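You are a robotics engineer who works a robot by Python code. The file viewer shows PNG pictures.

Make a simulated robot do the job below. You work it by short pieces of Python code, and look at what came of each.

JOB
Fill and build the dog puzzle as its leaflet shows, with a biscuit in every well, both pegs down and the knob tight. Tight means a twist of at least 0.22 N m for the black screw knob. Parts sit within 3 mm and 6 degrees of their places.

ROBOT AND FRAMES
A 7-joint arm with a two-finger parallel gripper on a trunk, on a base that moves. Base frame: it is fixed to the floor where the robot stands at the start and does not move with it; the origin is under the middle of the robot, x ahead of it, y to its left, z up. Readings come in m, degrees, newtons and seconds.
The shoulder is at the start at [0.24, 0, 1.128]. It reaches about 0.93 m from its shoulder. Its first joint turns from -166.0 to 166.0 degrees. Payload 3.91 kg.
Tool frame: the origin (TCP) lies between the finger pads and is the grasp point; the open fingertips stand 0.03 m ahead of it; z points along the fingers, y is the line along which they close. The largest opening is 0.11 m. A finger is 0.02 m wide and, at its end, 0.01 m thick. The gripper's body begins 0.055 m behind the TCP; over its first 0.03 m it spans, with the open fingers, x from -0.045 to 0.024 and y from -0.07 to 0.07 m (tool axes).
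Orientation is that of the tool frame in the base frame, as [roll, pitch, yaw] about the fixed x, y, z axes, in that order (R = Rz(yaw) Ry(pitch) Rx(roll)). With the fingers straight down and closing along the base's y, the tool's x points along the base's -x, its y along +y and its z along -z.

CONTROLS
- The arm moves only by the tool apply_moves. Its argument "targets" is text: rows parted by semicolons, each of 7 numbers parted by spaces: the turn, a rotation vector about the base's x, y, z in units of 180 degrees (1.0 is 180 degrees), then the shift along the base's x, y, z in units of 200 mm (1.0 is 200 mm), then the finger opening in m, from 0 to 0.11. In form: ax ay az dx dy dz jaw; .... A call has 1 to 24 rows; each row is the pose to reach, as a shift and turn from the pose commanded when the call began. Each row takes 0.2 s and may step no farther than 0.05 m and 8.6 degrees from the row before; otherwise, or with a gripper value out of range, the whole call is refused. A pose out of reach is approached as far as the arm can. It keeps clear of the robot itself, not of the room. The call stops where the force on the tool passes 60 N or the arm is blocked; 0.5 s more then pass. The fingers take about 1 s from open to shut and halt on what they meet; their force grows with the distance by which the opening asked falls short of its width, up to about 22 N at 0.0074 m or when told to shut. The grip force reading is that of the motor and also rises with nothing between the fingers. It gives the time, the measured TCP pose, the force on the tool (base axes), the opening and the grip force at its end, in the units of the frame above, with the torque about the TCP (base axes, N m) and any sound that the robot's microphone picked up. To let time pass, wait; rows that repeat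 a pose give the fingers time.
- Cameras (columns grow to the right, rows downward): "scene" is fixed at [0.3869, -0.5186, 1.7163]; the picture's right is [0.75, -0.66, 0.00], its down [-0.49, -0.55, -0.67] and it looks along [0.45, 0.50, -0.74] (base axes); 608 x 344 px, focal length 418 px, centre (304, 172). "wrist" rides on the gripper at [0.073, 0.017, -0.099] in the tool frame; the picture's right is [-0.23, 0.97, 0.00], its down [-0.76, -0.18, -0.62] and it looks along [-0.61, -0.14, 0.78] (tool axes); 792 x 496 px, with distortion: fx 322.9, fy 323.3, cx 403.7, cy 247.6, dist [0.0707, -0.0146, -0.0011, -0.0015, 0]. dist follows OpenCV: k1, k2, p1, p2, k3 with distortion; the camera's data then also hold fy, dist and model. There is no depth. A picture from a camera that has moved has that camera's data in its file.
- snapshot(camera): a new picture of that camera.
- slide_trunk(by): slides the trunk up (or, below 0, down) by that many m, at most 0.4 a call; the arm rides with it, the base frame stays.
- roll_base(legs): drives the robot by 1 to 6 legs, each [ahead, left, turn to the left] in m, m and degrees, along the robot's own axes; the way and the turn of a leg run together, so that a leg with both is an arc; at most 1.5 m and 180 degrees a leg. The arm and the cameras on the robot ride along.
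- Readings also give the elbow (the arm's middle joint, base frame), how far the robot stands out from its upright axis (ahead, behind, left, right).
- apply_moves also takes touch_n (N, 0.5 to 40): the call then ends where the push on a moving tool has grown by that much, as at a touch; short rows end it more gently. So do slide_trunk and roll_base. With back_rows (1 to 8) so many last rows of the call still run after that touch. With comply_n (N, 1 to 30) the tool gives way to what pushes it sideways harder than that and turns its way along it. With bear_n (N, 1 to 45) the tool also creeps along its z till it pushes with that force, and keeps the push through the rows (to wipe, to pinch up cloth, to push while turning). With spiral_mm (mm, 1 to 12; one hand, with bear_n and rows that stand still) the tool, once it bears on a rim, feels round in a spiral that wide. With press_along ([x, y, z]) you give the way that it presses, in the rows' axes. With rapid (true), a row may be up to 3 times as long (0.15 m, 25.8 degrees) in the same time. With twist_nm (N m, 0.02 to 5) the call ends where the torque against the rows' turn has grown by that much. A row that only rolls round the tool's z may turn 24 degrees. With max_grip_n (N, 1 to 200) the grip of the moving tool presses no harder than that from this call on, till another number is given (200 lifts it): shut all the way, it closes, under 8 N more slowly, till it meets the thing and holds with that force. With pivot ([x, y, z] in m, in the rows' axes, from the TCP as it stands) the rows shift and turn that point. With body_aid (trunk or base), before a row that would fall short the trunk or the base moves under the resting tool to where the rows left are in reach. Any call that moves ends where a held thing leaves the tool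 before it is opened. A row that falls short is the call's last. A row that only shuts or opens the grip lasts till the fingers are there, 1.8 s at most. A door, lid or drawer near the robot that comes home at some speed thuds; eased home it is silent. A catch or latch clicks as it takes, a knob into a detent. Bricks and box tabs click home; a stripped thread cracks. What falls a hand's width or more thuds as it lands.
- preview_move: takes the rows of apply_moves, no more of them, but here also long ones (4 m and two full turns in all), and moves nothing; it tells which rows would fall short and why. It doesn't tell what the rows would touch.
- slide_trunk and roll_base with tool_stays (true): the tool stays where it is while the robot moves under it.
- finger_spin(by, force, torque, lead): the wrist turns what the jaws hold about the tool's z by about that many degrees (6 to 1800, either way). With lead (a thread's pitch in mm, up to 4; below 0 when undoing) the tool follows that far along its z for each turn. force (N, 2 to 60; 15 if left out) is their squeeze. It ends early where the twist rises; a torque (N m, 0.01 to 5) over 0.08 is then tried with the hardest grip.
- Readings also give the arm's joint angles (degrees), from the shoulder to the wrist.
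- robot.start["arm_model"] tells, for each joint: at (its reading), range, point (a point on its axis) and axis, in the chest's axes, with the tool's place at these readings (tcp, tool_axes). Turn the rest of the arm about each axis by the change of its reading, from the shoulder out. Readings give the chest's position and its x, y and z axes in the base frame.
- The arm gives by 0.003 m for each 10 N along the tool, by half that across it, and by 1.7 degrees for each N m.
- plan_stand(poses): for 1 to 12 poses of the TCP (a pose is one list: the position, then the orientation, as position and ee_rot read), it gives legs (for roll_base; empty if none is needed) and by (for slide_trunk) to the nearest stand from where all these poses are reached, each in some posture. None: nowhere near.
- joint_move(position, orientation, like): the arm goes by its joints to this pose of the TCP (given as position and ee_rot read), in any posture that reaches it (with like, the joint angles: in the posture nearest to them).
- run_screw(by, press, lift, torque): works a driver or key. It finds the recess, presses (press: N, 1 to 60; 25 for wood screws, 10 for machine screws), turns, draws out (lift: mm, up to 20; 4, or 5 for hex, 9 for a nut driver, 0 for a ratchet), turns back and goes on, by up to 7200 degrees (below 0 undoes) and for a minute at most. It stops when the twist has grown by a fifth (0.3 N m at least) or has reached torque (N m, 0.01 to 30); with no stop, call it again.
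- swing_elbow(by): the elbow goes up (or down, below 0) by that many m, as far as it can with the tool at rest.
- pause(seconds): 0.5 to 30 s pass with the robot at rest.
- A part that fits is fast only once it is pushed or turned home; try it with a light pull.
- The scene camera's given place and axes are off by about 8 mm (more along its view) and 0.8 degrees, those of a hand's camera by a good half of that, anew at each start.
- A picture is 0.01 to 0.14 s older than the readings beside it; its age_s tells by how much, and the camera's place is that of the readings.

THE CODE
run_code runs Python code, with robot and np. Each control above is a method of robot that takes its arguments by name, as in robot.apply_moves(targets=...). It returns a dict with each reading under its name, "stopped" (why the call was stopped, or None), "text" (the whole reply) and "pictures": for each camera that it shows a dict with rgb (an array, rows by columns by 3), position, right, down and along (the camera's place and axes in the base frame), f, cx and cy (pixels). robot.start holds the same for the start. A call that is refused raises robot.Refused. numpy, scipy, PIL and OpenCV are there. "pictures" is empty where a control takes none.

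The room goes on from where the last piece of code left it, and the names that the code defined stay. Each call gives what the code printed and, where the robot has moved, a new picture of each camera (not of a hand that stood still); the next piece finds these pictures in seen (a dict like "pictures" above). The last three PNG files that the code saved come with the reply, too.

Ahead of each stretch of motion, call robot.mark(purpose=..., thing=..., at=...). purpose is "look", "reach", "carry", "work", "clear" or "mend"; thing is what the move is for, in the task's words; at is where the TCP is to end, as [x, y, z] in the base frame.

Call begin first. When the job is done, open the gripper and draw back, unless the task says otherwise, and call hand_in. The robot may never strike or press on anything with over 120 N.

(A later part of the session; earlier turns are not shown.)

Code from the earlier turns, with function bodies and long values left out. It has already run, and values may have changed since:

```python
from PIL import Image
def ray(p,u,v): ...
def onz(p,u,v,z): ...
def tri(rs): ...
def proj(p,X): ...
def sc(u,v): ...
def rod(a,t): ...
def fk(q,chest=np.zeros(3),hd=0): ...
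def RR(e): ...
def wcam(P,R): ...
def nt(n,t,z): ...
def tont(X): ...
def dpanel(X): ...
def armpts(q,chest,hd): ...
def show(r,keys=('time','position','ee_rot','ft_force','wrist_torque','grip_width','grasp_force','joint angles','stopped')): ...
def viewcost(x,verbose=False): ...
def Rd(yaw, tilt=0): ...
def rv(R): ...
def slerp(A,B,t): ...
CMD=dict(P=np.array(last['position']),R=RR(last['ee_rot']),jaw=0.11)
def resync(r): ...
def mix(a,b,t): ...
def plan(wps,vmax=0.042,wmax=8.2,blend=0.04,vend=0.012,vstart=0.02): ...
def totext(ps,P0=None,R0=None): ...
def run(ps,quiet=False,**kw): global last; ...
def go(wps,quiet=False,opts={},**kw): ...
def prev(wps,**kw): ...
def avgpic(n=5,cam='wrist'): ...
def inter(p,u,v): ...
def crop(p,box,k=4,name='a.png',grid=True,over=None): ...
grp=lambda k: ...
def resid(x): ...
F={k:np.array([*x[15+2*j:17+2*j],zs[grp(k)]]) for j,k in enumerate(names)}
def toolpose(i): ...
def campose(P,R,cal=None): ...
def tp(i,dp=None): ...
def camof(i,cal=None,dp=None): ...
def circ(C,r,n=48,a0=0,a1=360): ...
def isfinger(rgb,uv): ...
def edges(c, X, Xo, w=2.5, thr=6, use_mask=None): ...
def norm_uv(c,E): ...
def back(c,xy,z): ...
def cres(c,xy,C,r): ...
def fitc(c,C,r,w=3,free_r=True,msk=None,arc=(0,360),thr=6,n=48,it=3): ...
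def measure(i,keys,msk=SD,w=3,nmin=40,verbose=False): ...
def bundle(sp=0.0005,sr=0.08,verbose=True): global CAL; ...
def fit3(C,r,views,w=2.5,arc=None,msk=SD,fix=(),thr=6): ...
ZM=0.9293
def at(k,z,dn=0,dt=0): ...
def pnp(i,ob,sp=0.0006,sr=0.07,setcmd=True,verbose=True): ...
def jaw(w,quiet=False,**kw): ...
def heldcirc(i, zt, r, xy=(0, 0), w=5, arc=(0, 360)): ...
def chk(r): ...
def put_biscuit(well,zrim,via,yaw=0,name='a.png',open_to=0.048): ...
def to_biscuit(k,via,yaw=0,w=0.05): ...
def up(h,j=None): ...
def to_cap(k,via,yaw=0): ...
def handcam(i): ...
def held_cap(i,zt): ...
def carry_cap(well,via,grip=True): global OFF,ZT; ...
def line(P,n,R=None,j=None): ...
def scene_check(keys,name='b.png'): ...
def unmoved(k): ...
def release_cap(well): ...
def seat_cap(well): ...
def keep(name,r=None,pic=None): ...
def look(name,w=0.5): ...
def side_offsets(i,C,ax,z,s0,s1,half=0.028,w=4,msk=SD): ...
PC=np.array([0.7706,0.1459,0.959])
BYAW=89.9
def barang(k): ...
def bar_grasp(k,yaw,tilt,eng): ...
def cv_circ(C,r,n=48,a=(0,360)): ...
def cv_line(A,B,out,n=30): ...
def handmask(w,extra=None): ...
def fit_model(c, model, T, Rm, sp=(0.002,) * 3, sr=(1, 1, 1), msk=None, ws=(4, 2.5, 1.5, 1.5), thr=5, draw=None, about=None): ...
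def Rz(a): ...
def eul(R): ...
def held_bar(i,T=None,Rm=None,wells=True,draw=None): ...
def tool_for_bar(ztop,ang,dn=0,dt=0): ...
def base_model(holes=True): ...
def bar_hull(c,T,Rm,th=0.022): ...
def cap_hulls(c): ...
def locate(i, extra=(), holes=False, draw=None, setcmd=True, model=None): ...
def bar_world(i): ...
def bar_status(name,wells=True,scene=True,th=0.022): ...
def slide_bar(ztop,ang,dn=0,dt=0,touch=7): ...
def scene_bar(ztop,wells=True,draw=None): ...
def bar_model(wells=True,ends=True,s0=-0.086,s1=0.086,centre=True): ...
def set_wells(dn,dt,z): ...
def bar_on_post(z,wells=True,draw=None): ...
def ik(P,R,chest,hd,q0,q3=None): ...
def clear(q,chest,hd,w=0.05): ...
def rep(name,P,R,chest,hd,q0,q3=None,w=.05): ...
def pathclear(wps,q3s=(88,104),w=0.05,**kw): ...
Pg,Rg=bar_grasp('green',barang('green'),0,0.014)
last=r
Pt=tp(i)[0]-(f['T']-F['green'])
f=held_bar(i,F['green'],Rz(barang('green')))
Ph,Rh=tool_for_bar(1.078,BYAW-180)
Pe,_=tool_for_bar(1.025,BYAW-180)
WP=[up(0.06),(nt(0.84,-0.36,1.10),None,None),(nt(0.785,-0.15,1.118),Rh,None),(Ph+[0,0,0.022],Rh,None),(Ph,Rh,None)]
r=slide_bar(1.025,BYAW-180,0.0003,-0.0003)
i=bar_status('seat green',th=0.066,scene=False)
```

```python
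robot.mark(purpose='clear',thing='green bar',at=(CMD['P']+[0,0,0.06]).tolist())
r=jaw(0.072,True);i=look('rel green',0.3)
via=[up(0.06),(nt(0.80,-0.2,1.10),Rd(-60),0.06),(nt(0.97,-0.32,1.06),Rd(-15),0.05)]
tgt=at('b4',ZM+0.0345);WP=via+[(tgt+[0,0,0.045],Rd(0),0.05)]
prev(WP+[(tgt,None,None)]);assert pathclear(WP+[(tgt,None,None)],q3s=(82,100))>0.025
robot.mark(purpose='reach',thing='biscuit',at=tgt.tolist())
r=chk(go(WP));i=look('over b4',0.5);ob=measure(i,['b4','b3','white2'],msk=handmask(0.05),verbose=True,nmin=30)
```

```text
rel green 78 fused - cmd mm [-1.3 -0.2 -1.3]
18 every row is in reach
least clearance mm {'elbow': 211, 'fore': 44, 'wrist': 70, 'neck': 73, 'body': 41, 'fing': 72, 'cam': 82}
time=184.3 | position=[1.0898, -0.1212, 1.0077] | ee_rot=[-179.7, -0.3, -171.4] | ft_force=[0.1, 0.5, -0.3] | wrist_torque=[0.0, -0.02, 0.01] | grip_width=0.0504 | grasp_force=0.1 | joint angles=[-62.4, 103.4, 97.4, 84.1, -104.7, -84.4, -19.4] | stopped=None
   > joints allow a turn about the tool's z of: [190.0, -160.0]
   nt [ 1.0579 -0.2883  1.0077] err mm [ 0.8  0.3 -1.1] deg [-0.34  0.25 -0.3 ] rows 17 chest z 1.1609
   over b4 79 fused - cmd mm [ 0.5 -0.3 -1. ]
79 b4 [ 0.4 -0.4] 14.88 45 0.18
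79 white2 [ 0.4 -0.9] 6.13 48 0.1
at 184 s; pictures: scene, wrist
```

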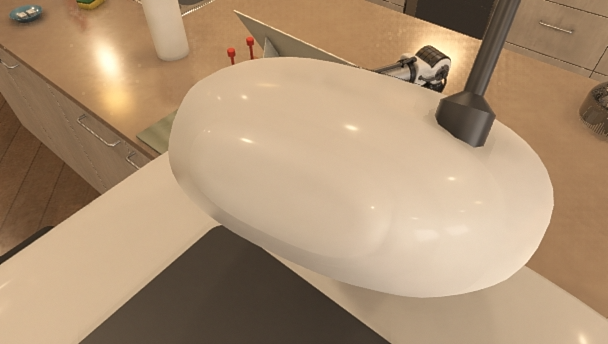

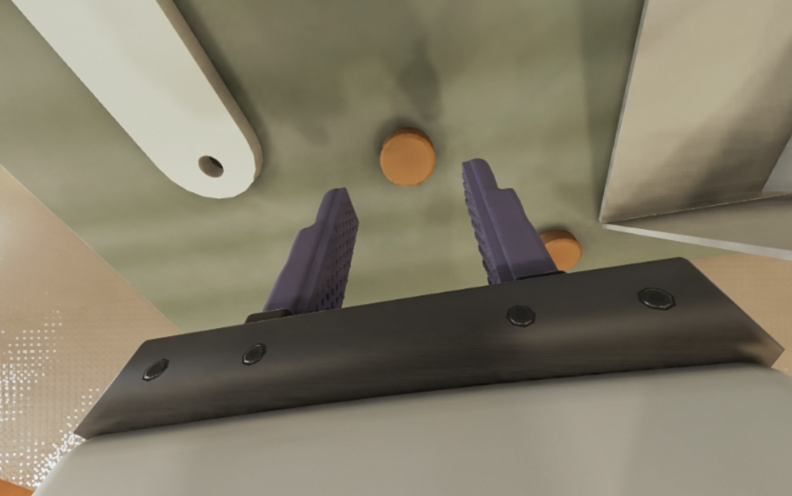

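```python
print('leaflet corner',tont(onz(camof(i),600,222,0.932)),'b3',tont(onz(camof(i),556,252,0.941)))
r=chk(go([(tgt,Rd(0),0.05)],True));look('pre b4',0.5)
set_wells(-0.0003,-0.0007,1.025)
via=[up(0.05),(nt(0.93,-0.32,1.08),None,None),(nt(0.80,-0.2,1.11),None,None),(at('L',1.108,0,-0.02),None,None)]
assert pathclear(via,q3s=(82,100))>0.025
put_biscuit('L',1.026,via,open_to=0.044)
f=bar_on_post(1.025)
ch=np.array(last['chest position'])
for tl in(-15,-20,-25):
    for yw in(-90,-75,-105):
        R=Rd(yw,tl);rep(f'b3 {yw} {tl}',at('b3',ZM+0.0065)-0.03*R[:,2],R,ch,9.2,[-47,93,97,61,-77,-90,76],92)
```

```text
leaflet corner [ 1.1293 -0.1794  0.932 ] b3 [ 1.1405 -0.208   0.941 ]
   pre b4 80 fused - cmd mm [-1.1 -1.4 -1.9]
least clearance mm {'elbow': 213, 'fore': 44, 'wrist': 76, 'neck': 75, 'body': 42, 'fing': 73, 'cam': 83}
grip 0.0292 8.2
   grip 81 fused - cmd mm [ 0.5  0.2 -0.4]
held [ 0.5 -0.2] 0.0212
   at well 82 fused - cmd mm [0.3 1.1 0.3]
force [0.4, -0.8, -0.6] width 0.0292
   released 83 fused - cmd mm [0.2 0.7 0.3]
locate 83 [-0.67 -0.19  0.08] [-0.01  0.04  0.  ] 72 74 0.12 | pose - cmd [-0.5  0.3  0.3]
bar on post [-0.66 -0.3  65.87] [ 0.02  0.02 90.2 ] 270 279
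b3 -90 -15 [-48.  91.  92.  57. -77. -91.  82.] err 0.0 {'elbow': 152, 'fore': 39, 'wrist': 100, 'neck': 59, 'body': 28, 'fing': 20, 'cam': 73}
b3 -75 -15 [-45.  91.  92.  50. -78. -94.  70.] err 0.0 {'elbow': 145, 'fore': 45, 'wrist': 110, 'neck': 64, 'body': 43, 'fing': 27, 'cam': 64}
b3 -105 -15 [-52.  91.  92.  63. -77. -88.  94.] err 0.0 {'elbow': 162, 'fore': 33, 'wrist': 88, 'neck': 53, 'body': 10, 'fing': 13, 'cam': 81}
b3 -90 -20 [-48.  91.  92.  60. -72. -93.  79.] err 0.0 {'elbow': 152, 'fore': 51, 'wrist': 110, 'neck': 65, 'body': 36, 'fing': 20, 'cam': 75}
b3 -75 -20 [-43.  91.  92.  51. -73. -96.  69.] err 0.0 {'elbow': 144, 'fore': 58, 'wrist': 122, 'neck': 71, 'body': 50, 'fing': 27, 'cam': 69}
b3 -105 -20 [-52.  91.  92.  66. -72. -88.  91.] err 0.0 {'elbow': 164, 'fore': 44, 'wrist': 95, 'neck': 57, 'body': 18, 'fing': 14, 'cam': 80}
b3 -90 -25 [-48.  90.  92.  62. -67. -94.  77.] err 0.0 {'elbow': 152, 'fore': 63, 'wrist': 120, 'neck': 72, 'body': 43, 'fing': 21, 'cam': 77}
b3 -75 -25 [-42.  90.  92.  51. -68. -98.  67.] err 0.0 {'elbow': 144, 'fore': 71, 'wrist': 134, 'neck': 78, 'body': 58, 'fing': 27, 'cam': 73}
b3 -105 -25 [-53.  90.  92.  70. -66. -89.  87.] err 0.0 {'elbow': 166, 'fore': 56, 'wrist': 103, 'neck': 63, 'body': 25, 'fing': 14, 'cam': 80}
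at 192 s; pictures: scene, wrist, a.png
```

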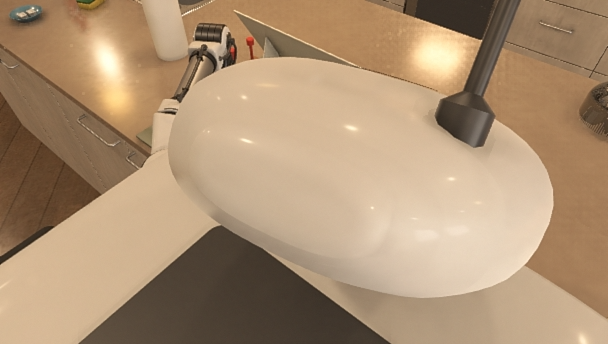

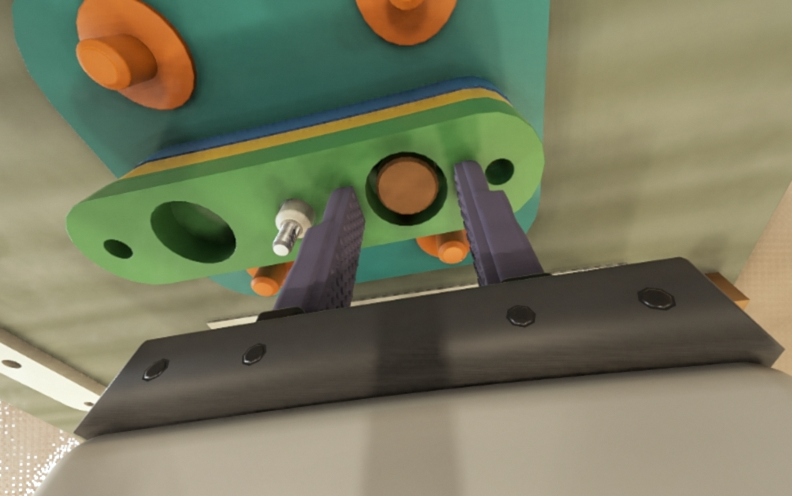

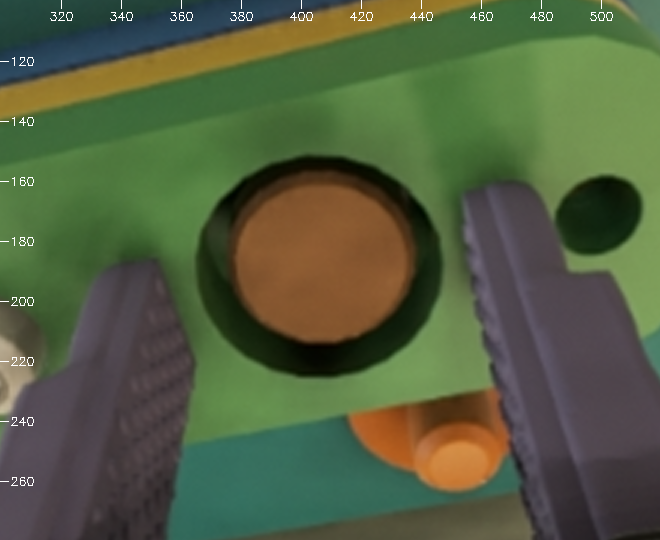

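```python
R3=Rd(-75,-15);tgt=at('b3',ZM+0.0058)-0.03*R3[:,2]
WP=[up(0.045,0.05),(nt(0.80,-0.18,1.10),Rd(-25,-4),None),(nt(0.98,-0.36,1.08),Rd(-55,-12),None),(nt(1.125,-0.29,1.035),R3,None),(tgt-0.04*R3[:,2],R3,None)]
prev(WP+[(tgt,None,None)]);assert pathclear(WP+[(tgt,None,None)],q3s=(82,100))>0.02
robot.mark(purpose='reach',thing='biscuit',at=tgt.tolist())
r=chk(go(WP));i=look('over b3',0.6);ob=measure(i,['b3'],msk=handmask(0.05),verbose=True,nmin=25,w=4);print(r['elbow'])
```

```text
22 every row is in reach
least clearance mm {'elbow': 144, 'fore': 45, 'wrist': 109, 'neck': 64, 'body': 43, 'fing': 27, 'cam': 64}
time=197.0 | position=[1.1695, -0.0438, 1.0027] | ee_rot=[180.0, -15.0, 114.1] | ft_force=[-0.5, -0.2, -0.5] | wrist_torque=[0.0, -0.04, 0.0] | grip_width=0.05 | grasp_force=0.1 | joint angles=[-43.0, 97.6, 99.0, 49.7, -87.5, -93.5, 69.4] | stopped=None
   > joints allow a turn about the tool's z of: [100.0, -240.0]
   nt [ 1.1486 -0.2242  1.0027] err mm [-0.  -0.4 -0. ] deg [ 0.  -0.   0.2] rows 21 chest z 1.1625
   over b3 84 fused - cmd mm [ 0.2  0.3 -0.4]
84 b3 [ 0.1 -0.1] 14.8 47 0.23
[0.8316, -0.1459, 1.2061]
at 197 s; pictures: scene, wrist
```

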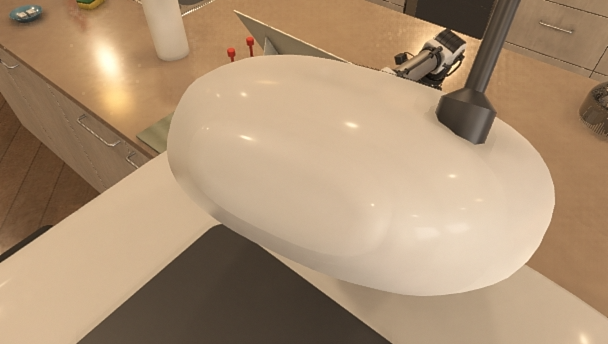

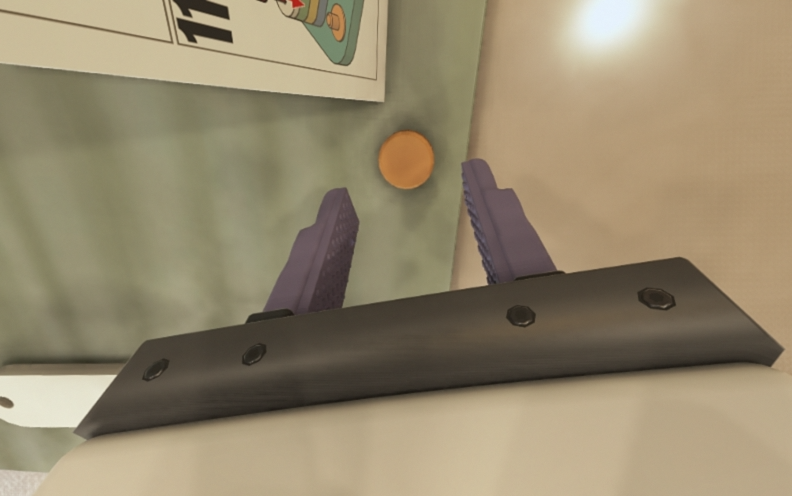

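```python
r=chk(go([(tgt,R3,0.05)],True));r=jaw(0.0,max_grip_n=10);assert 0.026<r['grip_width']<0.032
i=look('grip b3',0.4);P,R=tp(i)
f=fitc(camof(i),at('b3',0.9412),0.0142,5,it=4);print(f['n'],f['r'],(f['C']-at('b3',0.9412))*1e3)
HB3=R.T@(f['C']-P);tipz=(P+0.03*R[:,2])[2];print('tip over mat',tipz-ZM)
set_wells(-0.0002,-0.0003,1.025)
ztop=0.9412+(1.025+0.0048-tipz);tg=at('R',ztop)-R3@HB3
WP=[(CMD['P']-0.04*R3[:,2],R3,None),(nt(1.115,-0.295,1.04),None,None),(nt(0.96,-0.36,1.085),None,None),(nt(0.80,-0.2,1.11),None,None),(tg+[0,0,0.04],R3,None),(tg,R3,None)]
prev(WP);assert pathclear(WP,q3s=(82,100))>0.02
robot.mark(purpose='carry',thing='biscuit',at=tg.tolist())
r=chk(go(WP));i=look('at well',0.3);P,R=tp(i);print('biscuit - well',(P+R@HB3-at('R',ztop))*1e3)
```

```text
time=199.5 | position=[1.1652, -0.0348, 0.9627] | ee_rot=[180.0, -15.0, 113.7] | ft_force=[0.1, -0.7, -0.2] | wrist_torque=[-0.04, -0.02, 0.02] | grip_width=0.0288 | grasp_force=8.5 | joint angles=[-44.0, 95.5, 101.5, 50.5, -87.5, -89.9, 69.5] | stopped=None
   > mean force: [-0.13, -0.02, -0.04]
   > joints allow a turn about the tool's z of: [100.0, -240.0]
   nt [ 1.1458 -0.2146  0.9627] err mm [-0.1 -0.8 -1.4] deg [ 0.  -0.  -0.2] rows 1 chest z 1.1614
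   grip b3 85 fused - cmd mm [-0.1 -0.9 -0.3]
37 0.014797814277029446 [-0.0305 -1.      0.    ]
tip over mat 0.0054530695456636025
19 every row is in reach
least clearance mm {'elbow': 146, 'fore': 51, 'wrist': 126, 'neck': 80, 'body': 55, 'fing': 33, 'cam': 78}
time=203.7 | position=[0.7825, 0.0866, 1.0596] | ee_rot=[180.0, -15.0, 113.7] | ft_force=[-0.3, -0.3, 0.1] | wrist_torque=[0.0, -0.01, -0.01] | grip_width=0.0288 | grasp_force=8.7 | joint angles=[-107.5, 101.6, 85.1, 102.6, -87.5, -94.7, 80.6] | stopped=None
   > joints allow a turn about the tool's z of: [90.0, -250.0]
   nt [ 0.7865 -0.0355  1.0596] err mm [0.7 1.4 0.8] deg [ 0.  -0.  -0.2] rows 19 chest z 1.1618
   at well 86 fused - cmd mm [-0.1  1.8  0.9]
biscuit - well [-0.1245  1.7967  0.9   ]
at 204 s; pictures: scene, wrist
```

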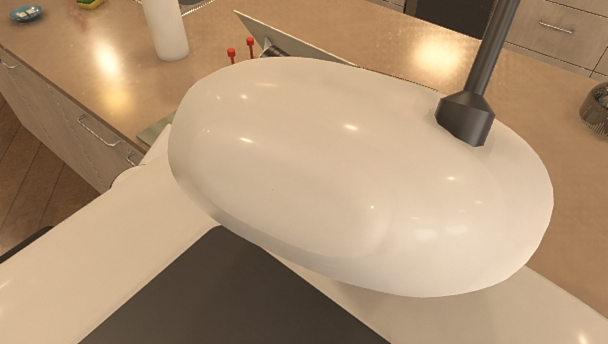

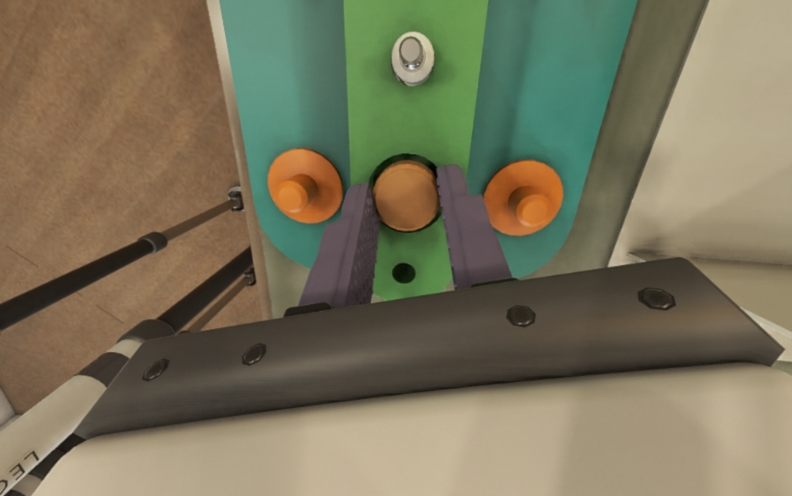

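```python
robot.mark(purpose='clear',thing='biscuit',at=(CMD['P']+[0,0,0.04]).tolist())
r=jaw(0.044,True);i=look('released',0.3);crop(i,(300,20,520,300),3,'a.png')
f=bar_on_post(1.025)
g=fitc(camof(i),at('R',1.021),0.0135,6,it=4);print('biscuit',(g['C']-at('R',1.021))*1e3,g['r'],g['n'],g['rms'])
assert g['n']>30
Pg,Rg=bar_grasp('white',barang('white'),0,0.008)
WP=[up(0.04),(nt(0.82,-0.22,1.10),Rd(-45,-6),0.065),(Pg+[0,0,0.08],Rg,0.076),(Pg+[0,0,0.035],Rg,0.076)]
assert pathclear(WP,q3s=(82,100),w=.076)>0.03
robot.mark(purpose='reach',thing='white lid',at=Pg.tolist())
r=chk(go(WP));i=keep('pre white')
f=fit_model(camof(i),bar_model(False),F['white'],Rz(barang('white')),sr=(.05,.05,1),msk=handmask(0.076));print((tont(f['T']-F['white'])*1e3).round(2),eul(f['R']),f['n'],f['of'])
```

```text
released 87 fused - cmd mm [ 0.2 -0.1  1. ]
locate 87 [ 0.63  0.41 -0.14] [ 0.04 -0.01 -0.01] 90 90 0.1 | pose - cmd [0.8 0.4 0.6]
bar on post [-0.41 -0.49 65.37] [-0.    0.01 90.12] 133 133
biscuit [0.3737 1.3321 0.    ] 0.014313871293800571 32 0.3015871874121302
least clearance mm {'elbow': 252, 'fore': 137, 'wrist': 127, 'neck': 117, 'body': 76, 'fing': 117, 'cam': 155}
time=208.1 | position=[0.9925, -0.249, 0.9956] | ee_rot=[-179.6, -0.1, -166.0] | ft_force=[0.5, -0.3, 0.3] | wrist_torque=[0.0, 0.0, 0.01] | grip_width=0.0757 | grasp_force=0.0 | joint angles=[-71.3, 105.5, 93.4, 116.9, -102.7, -79.8, -48.8] | stopped=None
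   > joints allow a turn about the tool's z of: [220.0, -130.0]
   nt [ 0.942  -0.3996  0.9956] err mm [ 0.   1.6 -2.1] deg [-0.41  0.    0.23] rows 15 chest z 1.1629
[ 0.83 -1.58 -0.28] [ 0.   -0.01  4.88] 156 156
at 208 s; pictures: scene, wrist, a.png
```

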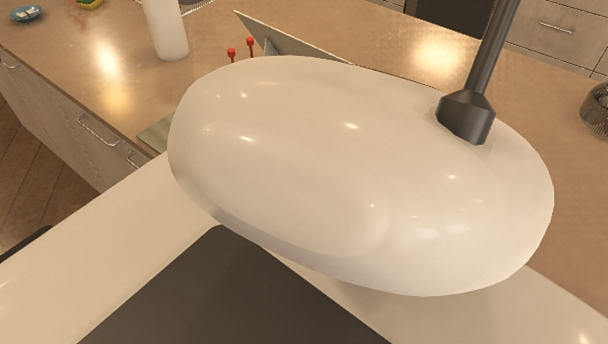

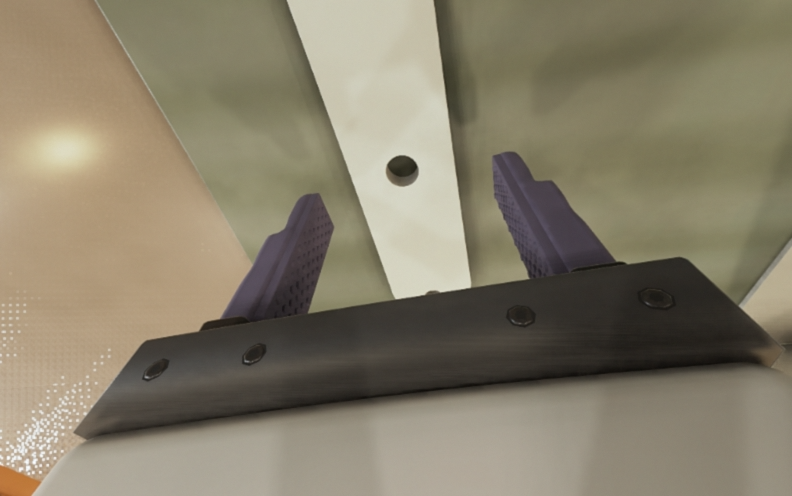

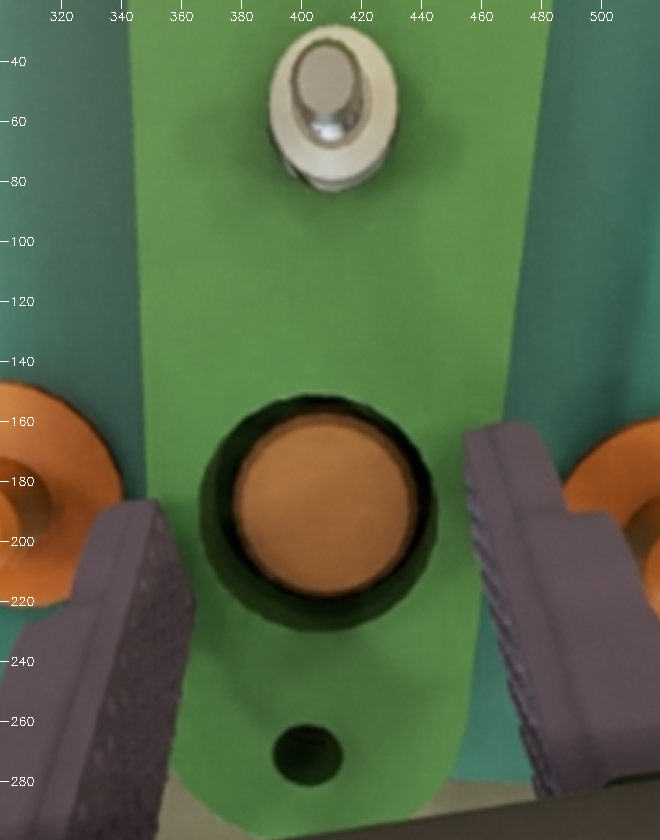

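```python
Pt=tp(i)[0]-(f['T']-F['white']);CMD['P']=CMD['P']+0.6*(Pt-CMD['P'])
r=chk(go([(Pg,Rg,0.076)],True));r=jaw(0.0,max_grip_n=200);i=look('grip white',0.3)
f=held_bar(i,F['white'],Rz(barang('white')),wells=False);assert f['n']>80
Ph,Rh=tool_for_bar(1.068,BYAW-180);Pe,_=tool_for_bar(1.037,BYAW-180)
WP=[up(0.07),(nt(0.82,-0.30,1.10),Rd(-35),None),(nt(0.785,-0.13,1.115),Rd(-78),None),(Ph+[0,0,0.022],Rh,None),(Ph,Rh,None)]
prev(WP+[(Pe,Rh,None)]);assert pathclear(WP,w=.06)>0.03
robot.mark(purpose='carry',thing='white lid',at=Pe.tolist())
r=chk(go(WP));i=bar_status('hover white',wells=False,scene=False,th=0.012)
```

```text
time=210.3 | position=[0.9924, -0.2516, 0.9627] | ee_rot=[-179.7, -0.1, -166.0] | ft_force=[-0.2, -0.6, 0.3] | wrist_torque=[0.09, -0.11, -0.01] | grip_width=0.0533 | grasp_force=21.8 | joint angles=[-70.0, 103.4, 97.6, 117.4, -98.9, -77.0, -50.1] | stopped=None
   > mean force: [-0.3, 0.08, 0.28]
   > joints allow a turn about the tool's z of: [220.0, -120.0]
   nt [ 0.9415 -0.4021  0.9627] err mm [-0.1 -1.   0. ] deg [-0.32  0.03  0.23] rows 1 chest z 1.1626
   grip white 89 fused - cmd mm [-0.3 -0.6 -0.4]
bar in hand mm [-0.41 -0.13 21.58] world [ 0.9418 -0.4018  0.9407] [ 0.19 -0.14  4.99] n 116 116 0.08
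19 every row is in reach
least clearance mm {'elbow': 254, 'fore': 152, 'wrist': 161, 'neck': 145, 'body': 102, 'fing': 141, 'cam': 159}
time=214.4 | position=[0.7699, 0.1448, 1.0892] | ee_rot=[-179.3, -0.3, 98.8] | ft_force=[0.0, -0.9, -0.1] | wrist_torque=[0.02, 0.01, -0.04] | grip_width=0.0533 | grasp_force=21.7 | joint angles=[-102.7, 99.1, 80.8, 79.7, -96.9, -101.2, 112.1] | stopped=None
   > joints allow a turn about the tool's z of: [60.0, -270.0]
   nt [0.783  0.0239 1.0892] err mm [-1.  -1.5 -0.4] deg [ 0.04  0.21 -0.11] rows 18 chest z 1.162
bar in hand mm [-0.49 -0.13 21.51] world [0.7823 0.0235 1.0672] [ -0.1    0.11 -90.12] n 115 115 0.07
locate 90 [ 0.28 -0.2   1.02] [-0. -0.  0.] 92 92 0.09 | pose - cmd [-0.9 -1.8  0.1]
bar - post nt mm [ -1.31  -1.68 109.21] [ -0.09   0.11 -90.12]
at 214 s; pictures: scene, wrist
```

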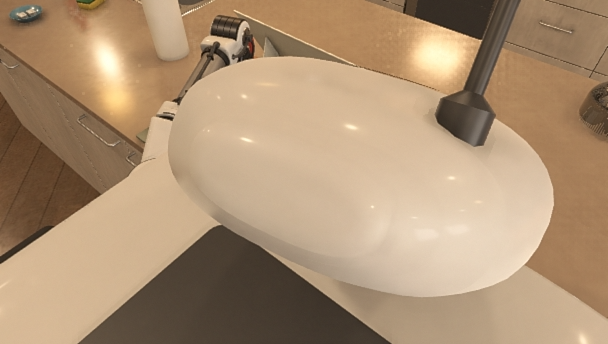

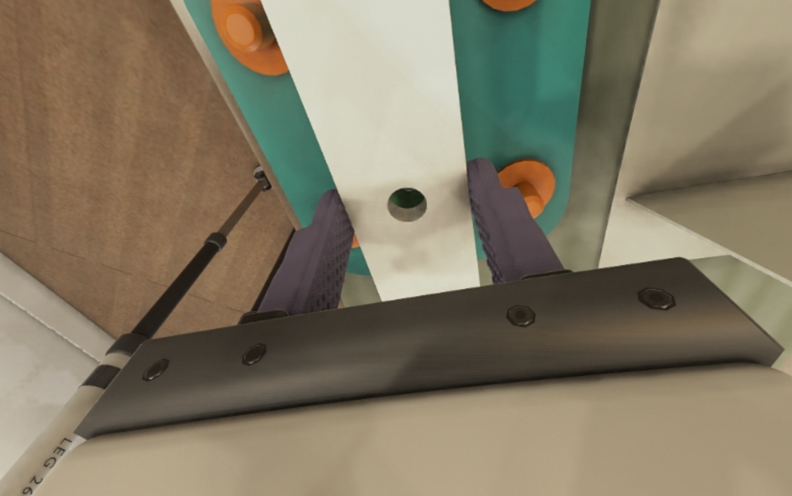

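```python
r=slide_bar(1.037,BYAW-180,-0.0003,-0.0001);i=bar_status('seat white',wells=False,th=0.078,scene=False)
```

```text
time=216.6 | position=[0.7717, 0.1461, 1.0573] | ee_rot=[-179.5, 0.0, 98.8] | ft_force=[0.0, -0.4, 2.2] | wrist_torque=[-0.12, -0.07, -0.04] | grip_width=0.0533 | grasp_force=22.4 | joint angles=[-103.0, 96.5, 82.7, 80.8, -95.0, -98.7, 111.8] | stopped=None
   > joints allow a turn about the tool's z of: [60.0, -280.0]
   nt [0.785  0.025  1.0573] err mm [ 1.1 -0.1  0.3] deg [-0.25 -0.24 -0.09] rows 8 chest z 1.1647
bar in hand mm [-0.38 -0.09 21.55] world [0.7838 0.0246 1.0359] [ -0.19  -0.27 -90.13] n 110 111 0.1
locate 91 [0.23 0.15 1.06] [0.02 0.   0.01] 88 88 0.11 | pose - cmd [ 0.4 -0.1  1.5]
bar - post nt mm [ 0.18 -0.23 78.  ] [ -0.18  -0.26 -90.12]
at 217 s; pictures: scene, wrist
```

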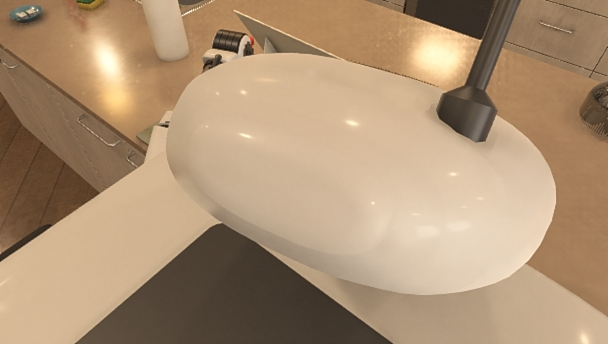

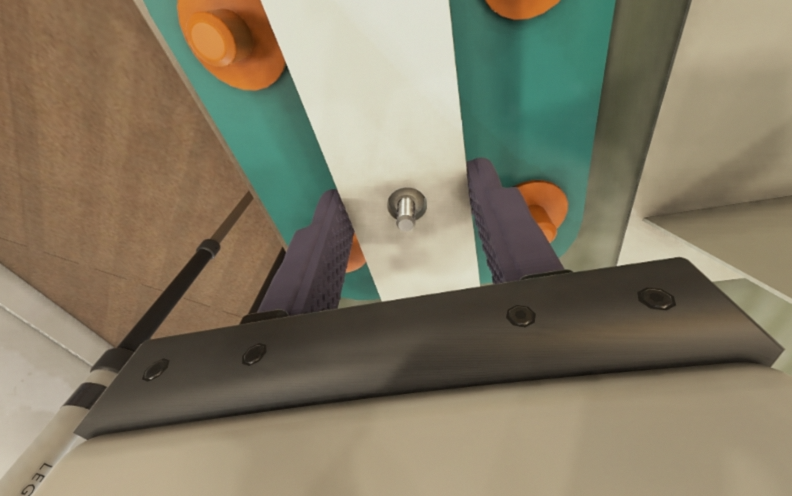

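```python
robot.mark(purpose='clear',thing='white lid',at=(CMD['P']+[0,0,0.07]).tolist())
r=jaw(0.07,True);i=look('rel white',0.3)
f=fit_model(camof(i),bar_model(False),at(PC,1.037),Rz(BYAW),sr=(.05,.05,1),msk=handmask(0.07));print((tont(f['T']-PC)*1e3).round(2),eul(f['R']))
a=crop(camof('S0'),(215,25,275,95),12,None);b=crop(4,(0,40,70,250),4,None);c_=crop(27,(680,220,792,388),5,None);d=crop(2,(520,205,640,345),6,None)
Image.fromarray(np.hstack([a,b,c_,d])).save('a.png')
```

```text
rel white 92 fused - cmd mm [-0.3 -0.1 -1.2]
[-0.15 -0.4  76.52] [ 0.    0.01 89.83]
at 218 s; pictures: scene, wrist
```

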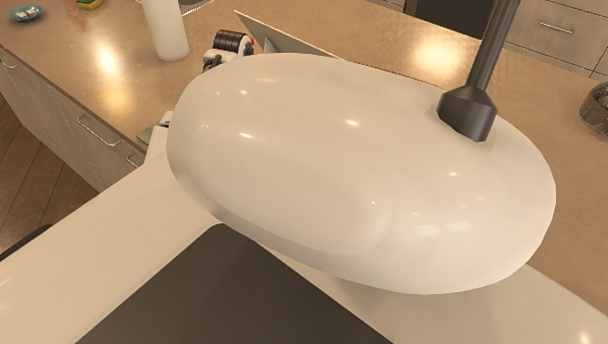

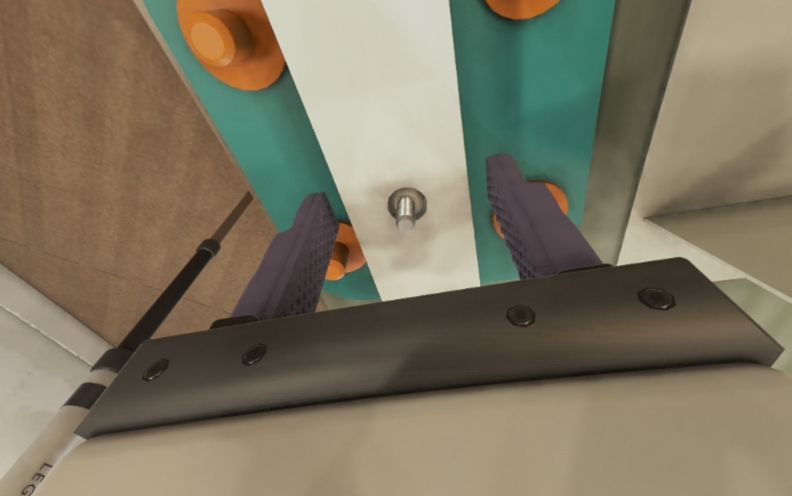

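View /workdir/runs/start0/a.png

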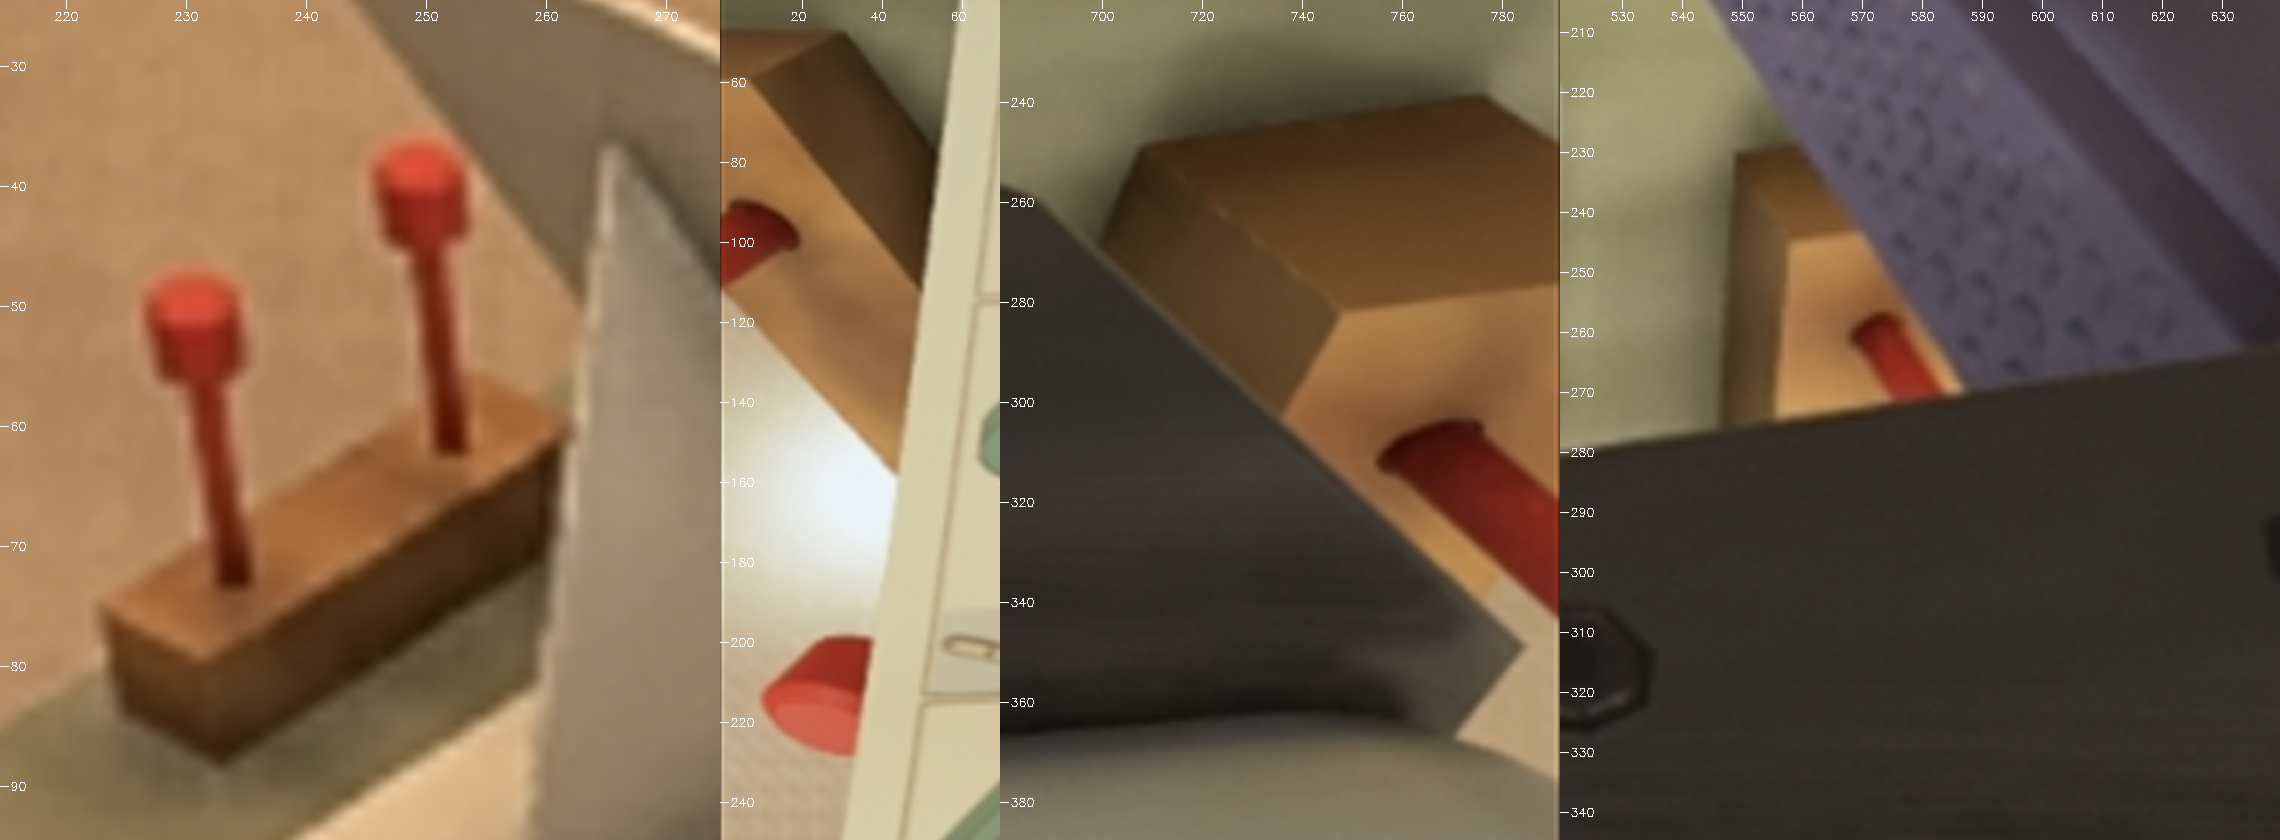

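```python
cS=camof('S0')
X,e=tri([ray(cS,231.3,79.5),ray(camof(27),747.5,282),ray(camof(2),557.7,245)]);print('block corner',tont(X),e);ZK=X[2]
X1,e=tri([ray(cS,234,72.3),ray(camof(27),765.5,309.5),ray(camof(2),572,260.3)]);print('peg1 foot',tont(X1),e)
X2,e=tri([ray(cS,252,61.3),ray(camof(4),9,97.5)]);print('peg2 foot',tont(X2),e)
X,e=tri([ray(cS,230.5,49.5),ray(camof(4),28,221)]);print('peg1 top',tont(X),e)
for z in(1.05,1.06,1.07): print(z,tont(onz(cS,230.5,49.5,z)),tont(onz(cS,249.4,38.5,z)))
print('knob',tri([ray(camof(8),344,152),ray(camof(6),323,187),ray(camof(25),228,297),ray(cS,*sc(998,884))]))
F['peg1']=X1;F['peg2']=X2
for ns,ts in((0.45,0.15),(0.45,0.05),(0.50,0.2),(0.42,0.2)):
    c2=nt(ns-0.1,ts,1.165);print(ns,ts)
    for tl in(0,):
        R=Rd(-90,tl)
        rep(' peg1',at('peg1',1.07),R,c2,8.9,[-50,100,85,90,-100,-90,60],85,.045)
        rep(' peg2',at('peg2',1.07),R,c2,8.9,[-50,100,85,70,-100,-90,60],85,.045)
        rep(' peg2up',at('peg2',1.13),R,c2,8.9,[-50,100,85,70,-100,-90,60],85,.045)
        rep(' hL',at('hL',1.18),R,c2,8.9,[-50,100,75,120,-100,-90,30],70)
        rep(' hR',at('hR',1.18),R,c2,8.9,[-50,100,75,120,-100,-90,30],70)
        rep(' hLdn',at('hL',1.075),R,c2,8.9,[-50,100,75,120,-100,-90,30],80)
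```

```text
block corner [0.9783 0.284  0.9639] [0.00040233232788774634, 0.0004359928484181823, 3.841987291193773e-05]
peg1 foot [1.0085 0.3036 0.9646] [0.0008836549380704349, 0.0006309367810441068, 0.0002784335609898782]
peg2 foot [1.088  0.3037 0.965 ] [0.00012121189923324292, 0.00012121189923313463]
peg1 top [1.0085 0.3033 1.0453] [1.0436664519468259e-05, 1.0436664519128712e-05]
1.05 [1.0036 0.2972 1.05  ] [1.0826 0.2973 1.05  ]
1.06 [0.9931 0.2842 1.06  ] [1.0709 0.2842 1.06  ]
1.07 [0.9825 0.2711 1.07  ] [1.0591 0.2712 1.07  ]
knob (array([ 0.8545, -0.199 ,  0.9484]), [0.00023865242711717036, 0.000874338274743418, 0.0009332553679926484, 0.000712891815900712])
0.45 0.15
 peg1 [-57. 100.  85.  82. -99. -96.  64.] err 0.0 {'elbow': 309, 'fore': 56, 'wrist': 46, 'neck': 21, 'body': 14, 'fing': 49, 'cam': 108}
 peg2 [-43.  98.  85.  57. -94. -99.  74.] err 0.0 {'elbow': 222, 'fore': 55, 'wrist': 84, 'neck': 55, 'body': 14, 'fing': 50, 'cam': 133}
 peg2up [ -40.  104.   85.   52.  -98. -102.   77.] err 0.0 {'elbow': 219, 'fore': 92, 'wrist': 126, 'neck': 79, 'body': 23, 'fing': 50, 'cam': 151}
 hL [ -71.  124.   67.  124. -130.  -88.   31.] err 0.0 {'elbow': 426, 'fore': 234, 'wrist': 224, 'neck': 183, 'body': 139, 'fing': 164, 'cam': 182}
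 hR [ -30.  114.   70.  113. -120.  -98.    1.] err 0.0 {'elbow': 215, 'fore': 227, 'wrist': 221, 'neck': 179, 'body': 134, 'fing': 160, 'cam': 178}
 hLdn [ -67.  117.   80.  133. -117.  -79.   25.] err 0.0 {'elbow': 390, 'fore': 176, 'wrist': 166, 'neck': 165, 'body': 134, 'fing': 176, 'cam': 164}
0.45 0.05
 peg1 [-61.  99.  85.  72. -97. -97.  78.] err 0.0 {'elbow': 293, 'fore': 54, 'wrist': 46, 'neck': 21, 'body': 14, 'fing': 49, 'cam': 108}
 peg2 [-44.  98.  85.  43. -92. -99.  90.] err 0.0 {'elbow': 200, 'fore': 35, 'wrist': 84, 'neck': 55, 'body': 14, 'fing': 50, 'cam': 133}
 peg2up [ -40.  103.   85.   35.  -94. -103.   93.] err 0.0 {'elbow': 195, 'fore': 75, 'wrist': 126, 'neck': 79, 'body': 23, 'fing': 50, 'cam': 151}
 hL [ -87.  124.   68.  123. -130.  -88.   49.] err 0.0 {'elbow': 476, 'fore': 234, 'wrist': 224, 'neck': 183, 'body': 139, 'fing': 164, 'cam': 182}
 hR [ -54.  124.   70.  121. -129.  -88.   17.] err 0.0 {'elbow': 327, 'fore': 231, 'wrist': 221, 'neck': 179, 'body': 134, 'fing': 160, 'cam': 178}
 hLdn [ -83.  115.   80.  131. -116.  -80.   42.] err 0.0 {'elbow': 441, 'fore': 176, 'wrist': 166, 'neck': 165, 'body': 134, 'fing': 176, 'cam': 164}
0.5 0.2
 peg1 [ -61.  103.   85.   97. -103.  -93.   53.] err 0.0 {'elbow': 324, 'fore': 56, 'wrist': 46, 'neck': 21, 'body': 14, 'fing': 49, 'cam': 108}
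 peg2 [-49.  99.  85.  77. -98. -97.  61.] err 0.0 {'elbow': 248, 'fore': 71, 'wrist': 84, 'neck': 55, 'body': 14, 'fing': 50, 'cam': 133}
 peg2up [ -48.  106.   85.   73. -104.  -99.   63.] err 0.0 {'elbow': 249, 'fore': 109, 'wrist': 126, 'neck': 79, 'body': 23, 'fing': 50, 'cam': 151}
 hL [ -67.  124.   61.  130. -133.  -87.   19.] err 0.0 {'elbow': 387, 'fore': 234, 'wrist': 224, 'neck': 183, 'body': 139, 'fing': 164, 'cam': 182}
 hR [ -21.  115.   70.  114. -121.  -96.   -9.] err 0.0 {'elbow': 167, 'fore': 182, 'wrist': 221, 'neck': 179, 'body': 134, 'fing': 160, 'cam': 178}
 hLdn [ -64.  124.   77.  139. -122.  -72.   16.] err 0.0 {'elbow': 366, 'fore': 176, 'wrist': 166, 'neck': 165, 'body': 134, 'fing': 176, 'cam': 164}
0.42 0.2
 peg1 [-49.  99.  85.  77. -98. -97.  61.] err 0.0 {'elbow': 311, 'fore': 56, 'wrist': 46, 'neck': 21, 'body': 14, 'fing': 49, 'cam': 108}
 peg2 [-33.  98.  85.  49. -93. -99.  74.] err 0.0 {'elbow': 223, 'fore': 55, 'wrist': 84, 'neck': 55, 'body': 14, 'fing': 50, 'cam': 133}
 peg2up [ -31.  103.   85.   42.  -95. -103.   77.] err 0.0 {'elbow': 217, 'fore': 91, 'wrist': 126, 'neck': 79, 'body': 23, 'fing': 50, 'cam': 151}
 hL [ -57.  119.   70.  118. -125.  -92.   23.] err 0.0 {'elbow': 390, 'fore': 234, 'wrist': 224, 'neck': 183, 'body': 139, 'fing': 164, 'cam': 182}
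 hR [ -18.  107.   70.  103. -112. -105.   -1.] err 0.0 {'elbow': 193, 'fore': 207, 'wrist': 221, 'neck': 179, 'body': 134, 'fing': 160, 'cam': 178}
 hLdn [ -54.  109.   80.  126. -111.  -87.   17.] err 0.0 {'elbow': 355, 'fore': 176, 'wrist': 166, 'neck': 165, 'body': 134, 'fing': 176, 'cam': 164}
at 218 s; pictures: none, as the robot has not moved
```

```python
robot.mark(purpose='reach',thing='peg',at=at('peg1',1.06).tolist())
r=chk(go([up(0.065,0.05)],True))
r=robot.roll_base(legs=[[0,0.30,0]]);last=r;resync(r);show(r);print(tont(r['position']),tont(r['chest position']))
if not r['stopped']:
    r=robot.roll_base(legs=[[-0.097,0.365,0]],tool_stays=True);last=r;resync(r);print(r['text']);print(tont(r['position']),tont(r['chest position']))
```

```text
time=222.0 | position=[0.7239, 0.434, 1.1237] | ee_rot=[-179.4, -0.1, 98.8] | ft_force=[0.5, -0.6, -0.3] | wrist_torque=[0.03, 0.01, -0.01] | grip_width=0.0499 | grasp_force=0.0 | joint angles=[-101.7, 101.5, 79.0, 76.7, -98.6, -103.6, 113.3] | stopped=None
[0.7823 0.3168 1.1237] [ 0.416  -0.2038  1.1617]
time: 230.0
position: [0.7228, 0.4332, 1.1225]
ee_rot: [-179.5, 0.0, 98.9]
ft_force: [0.4, -0.4, 0.4]
wrist_torque: [0.0, 0.07, 0.01]
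grip_width: 0.0499
grasp_force: 0.1
joint angles: [-85.5, 107.4, 73.9, 117.9, -113.2, -95.9, 54.5]
elbow: [0.3919, 0.5661, 1.2786]
trunk travel left (down, up): [-0.678, 0.004]
robot x, y, heading: [0.1506, 0.1848, 9.2]
stands out: [0.664, 0.34, 0.412, 0.34]
chest position: [0.2875, 0.207, 1.1637]
chest axes: [[0.9868, 0.1619, -0.0002], [-0.1619, 0.9868, 0.0001], [0.0002, 0.0, 1.0]]
[0.7811 0.3162 1.1225] [0.3161 0.16   1.1637]
at 230 s; pictures: scene, wrist
```

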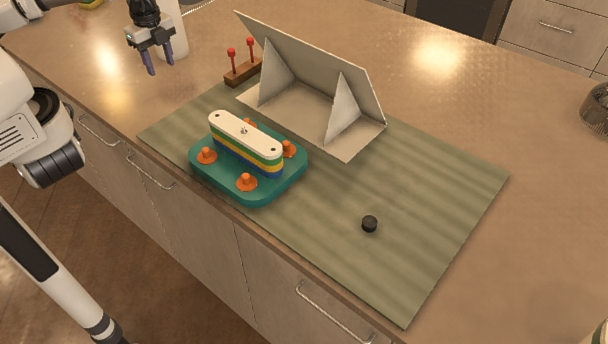

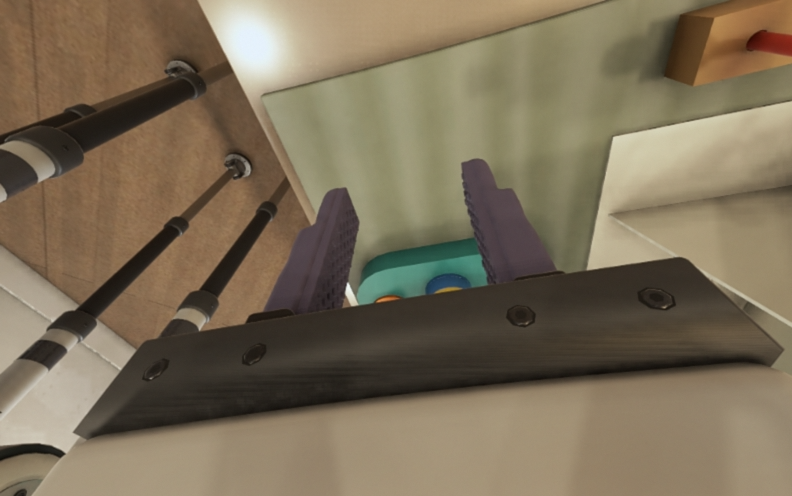

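```python
look('rolled2',0.5)
fs=scene_bar(1.037,False,draw=('a.png',(180,95,320,215),8))
RP=Rd(-90,12)
def peg_grasp(k): return at(k,1.0275)-0.03*RP[:,2]+nt(0,-0.0015,0)
Pg=peg_grasp('peg1');WP=[(Pg-0.05*RP[:,2]+nt(-0.06,0.005,0.005),RP,0.046),(Pg-0.035*RP[:,2],RP,0.046)]
prev(WP+[(Pg,None,None)]);assert pathclear(WP+[(Pg,None,None)],q3s=(75,95),w=.046)>0.025
r=chk(go(WP));i=look('over peg1',0.5);c=camof(i)
crop(c,(300,60,520,300),5,'b.png',over=[(proj(c,circ(at('peg1',z),rr,40)),(255,255,0)) for z,rr in((1.045,0.009),(1.023,0.011),(0.965,0.0055))]);
```

```text
rolled2 93 fused - cmd mm [-0.1  0.6 -0.1]
scene base [-0.   -0.12] -0.26 228 bar [ 0.2  -0.63] 89.87 272 0.13
9 every row is in reach
least clearance mm {'elbow': 312, 'fore': 79, 'wrist': 69, 'neck': 46, 'body': 31, 'fing': 58, 'cam': 131}
time=232.1 | position=[0.9484, 0.4669, 1.0912] | ee_rot=[-179.6, 11.8, 98.8] | ft_force=[-0.7, -0.4, 0.0] | wrist_torque=[0.01, -0.02, -0.02] | grip_width=0.0457 | grasp_force=0.1 | joint angles=[-52.2, 100.2, 84.6, 67.4, -109.0, -95.7, 72.8] | stopped=None
   > joints allow a turn about the tool's z of: [100.0, -260.0]
   nt [1.0092 0.3146 1.0912] err mm [ 0.8 -1.   0.1] deg [ 0.14  0.42 -0.18] rows 8 chest z 1.1639
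   over peg1 94 fused - cmd mm [-0.1 -1.3 -0.5]
at 232 s; pictures: scene, wrist, a.png, b.png
```

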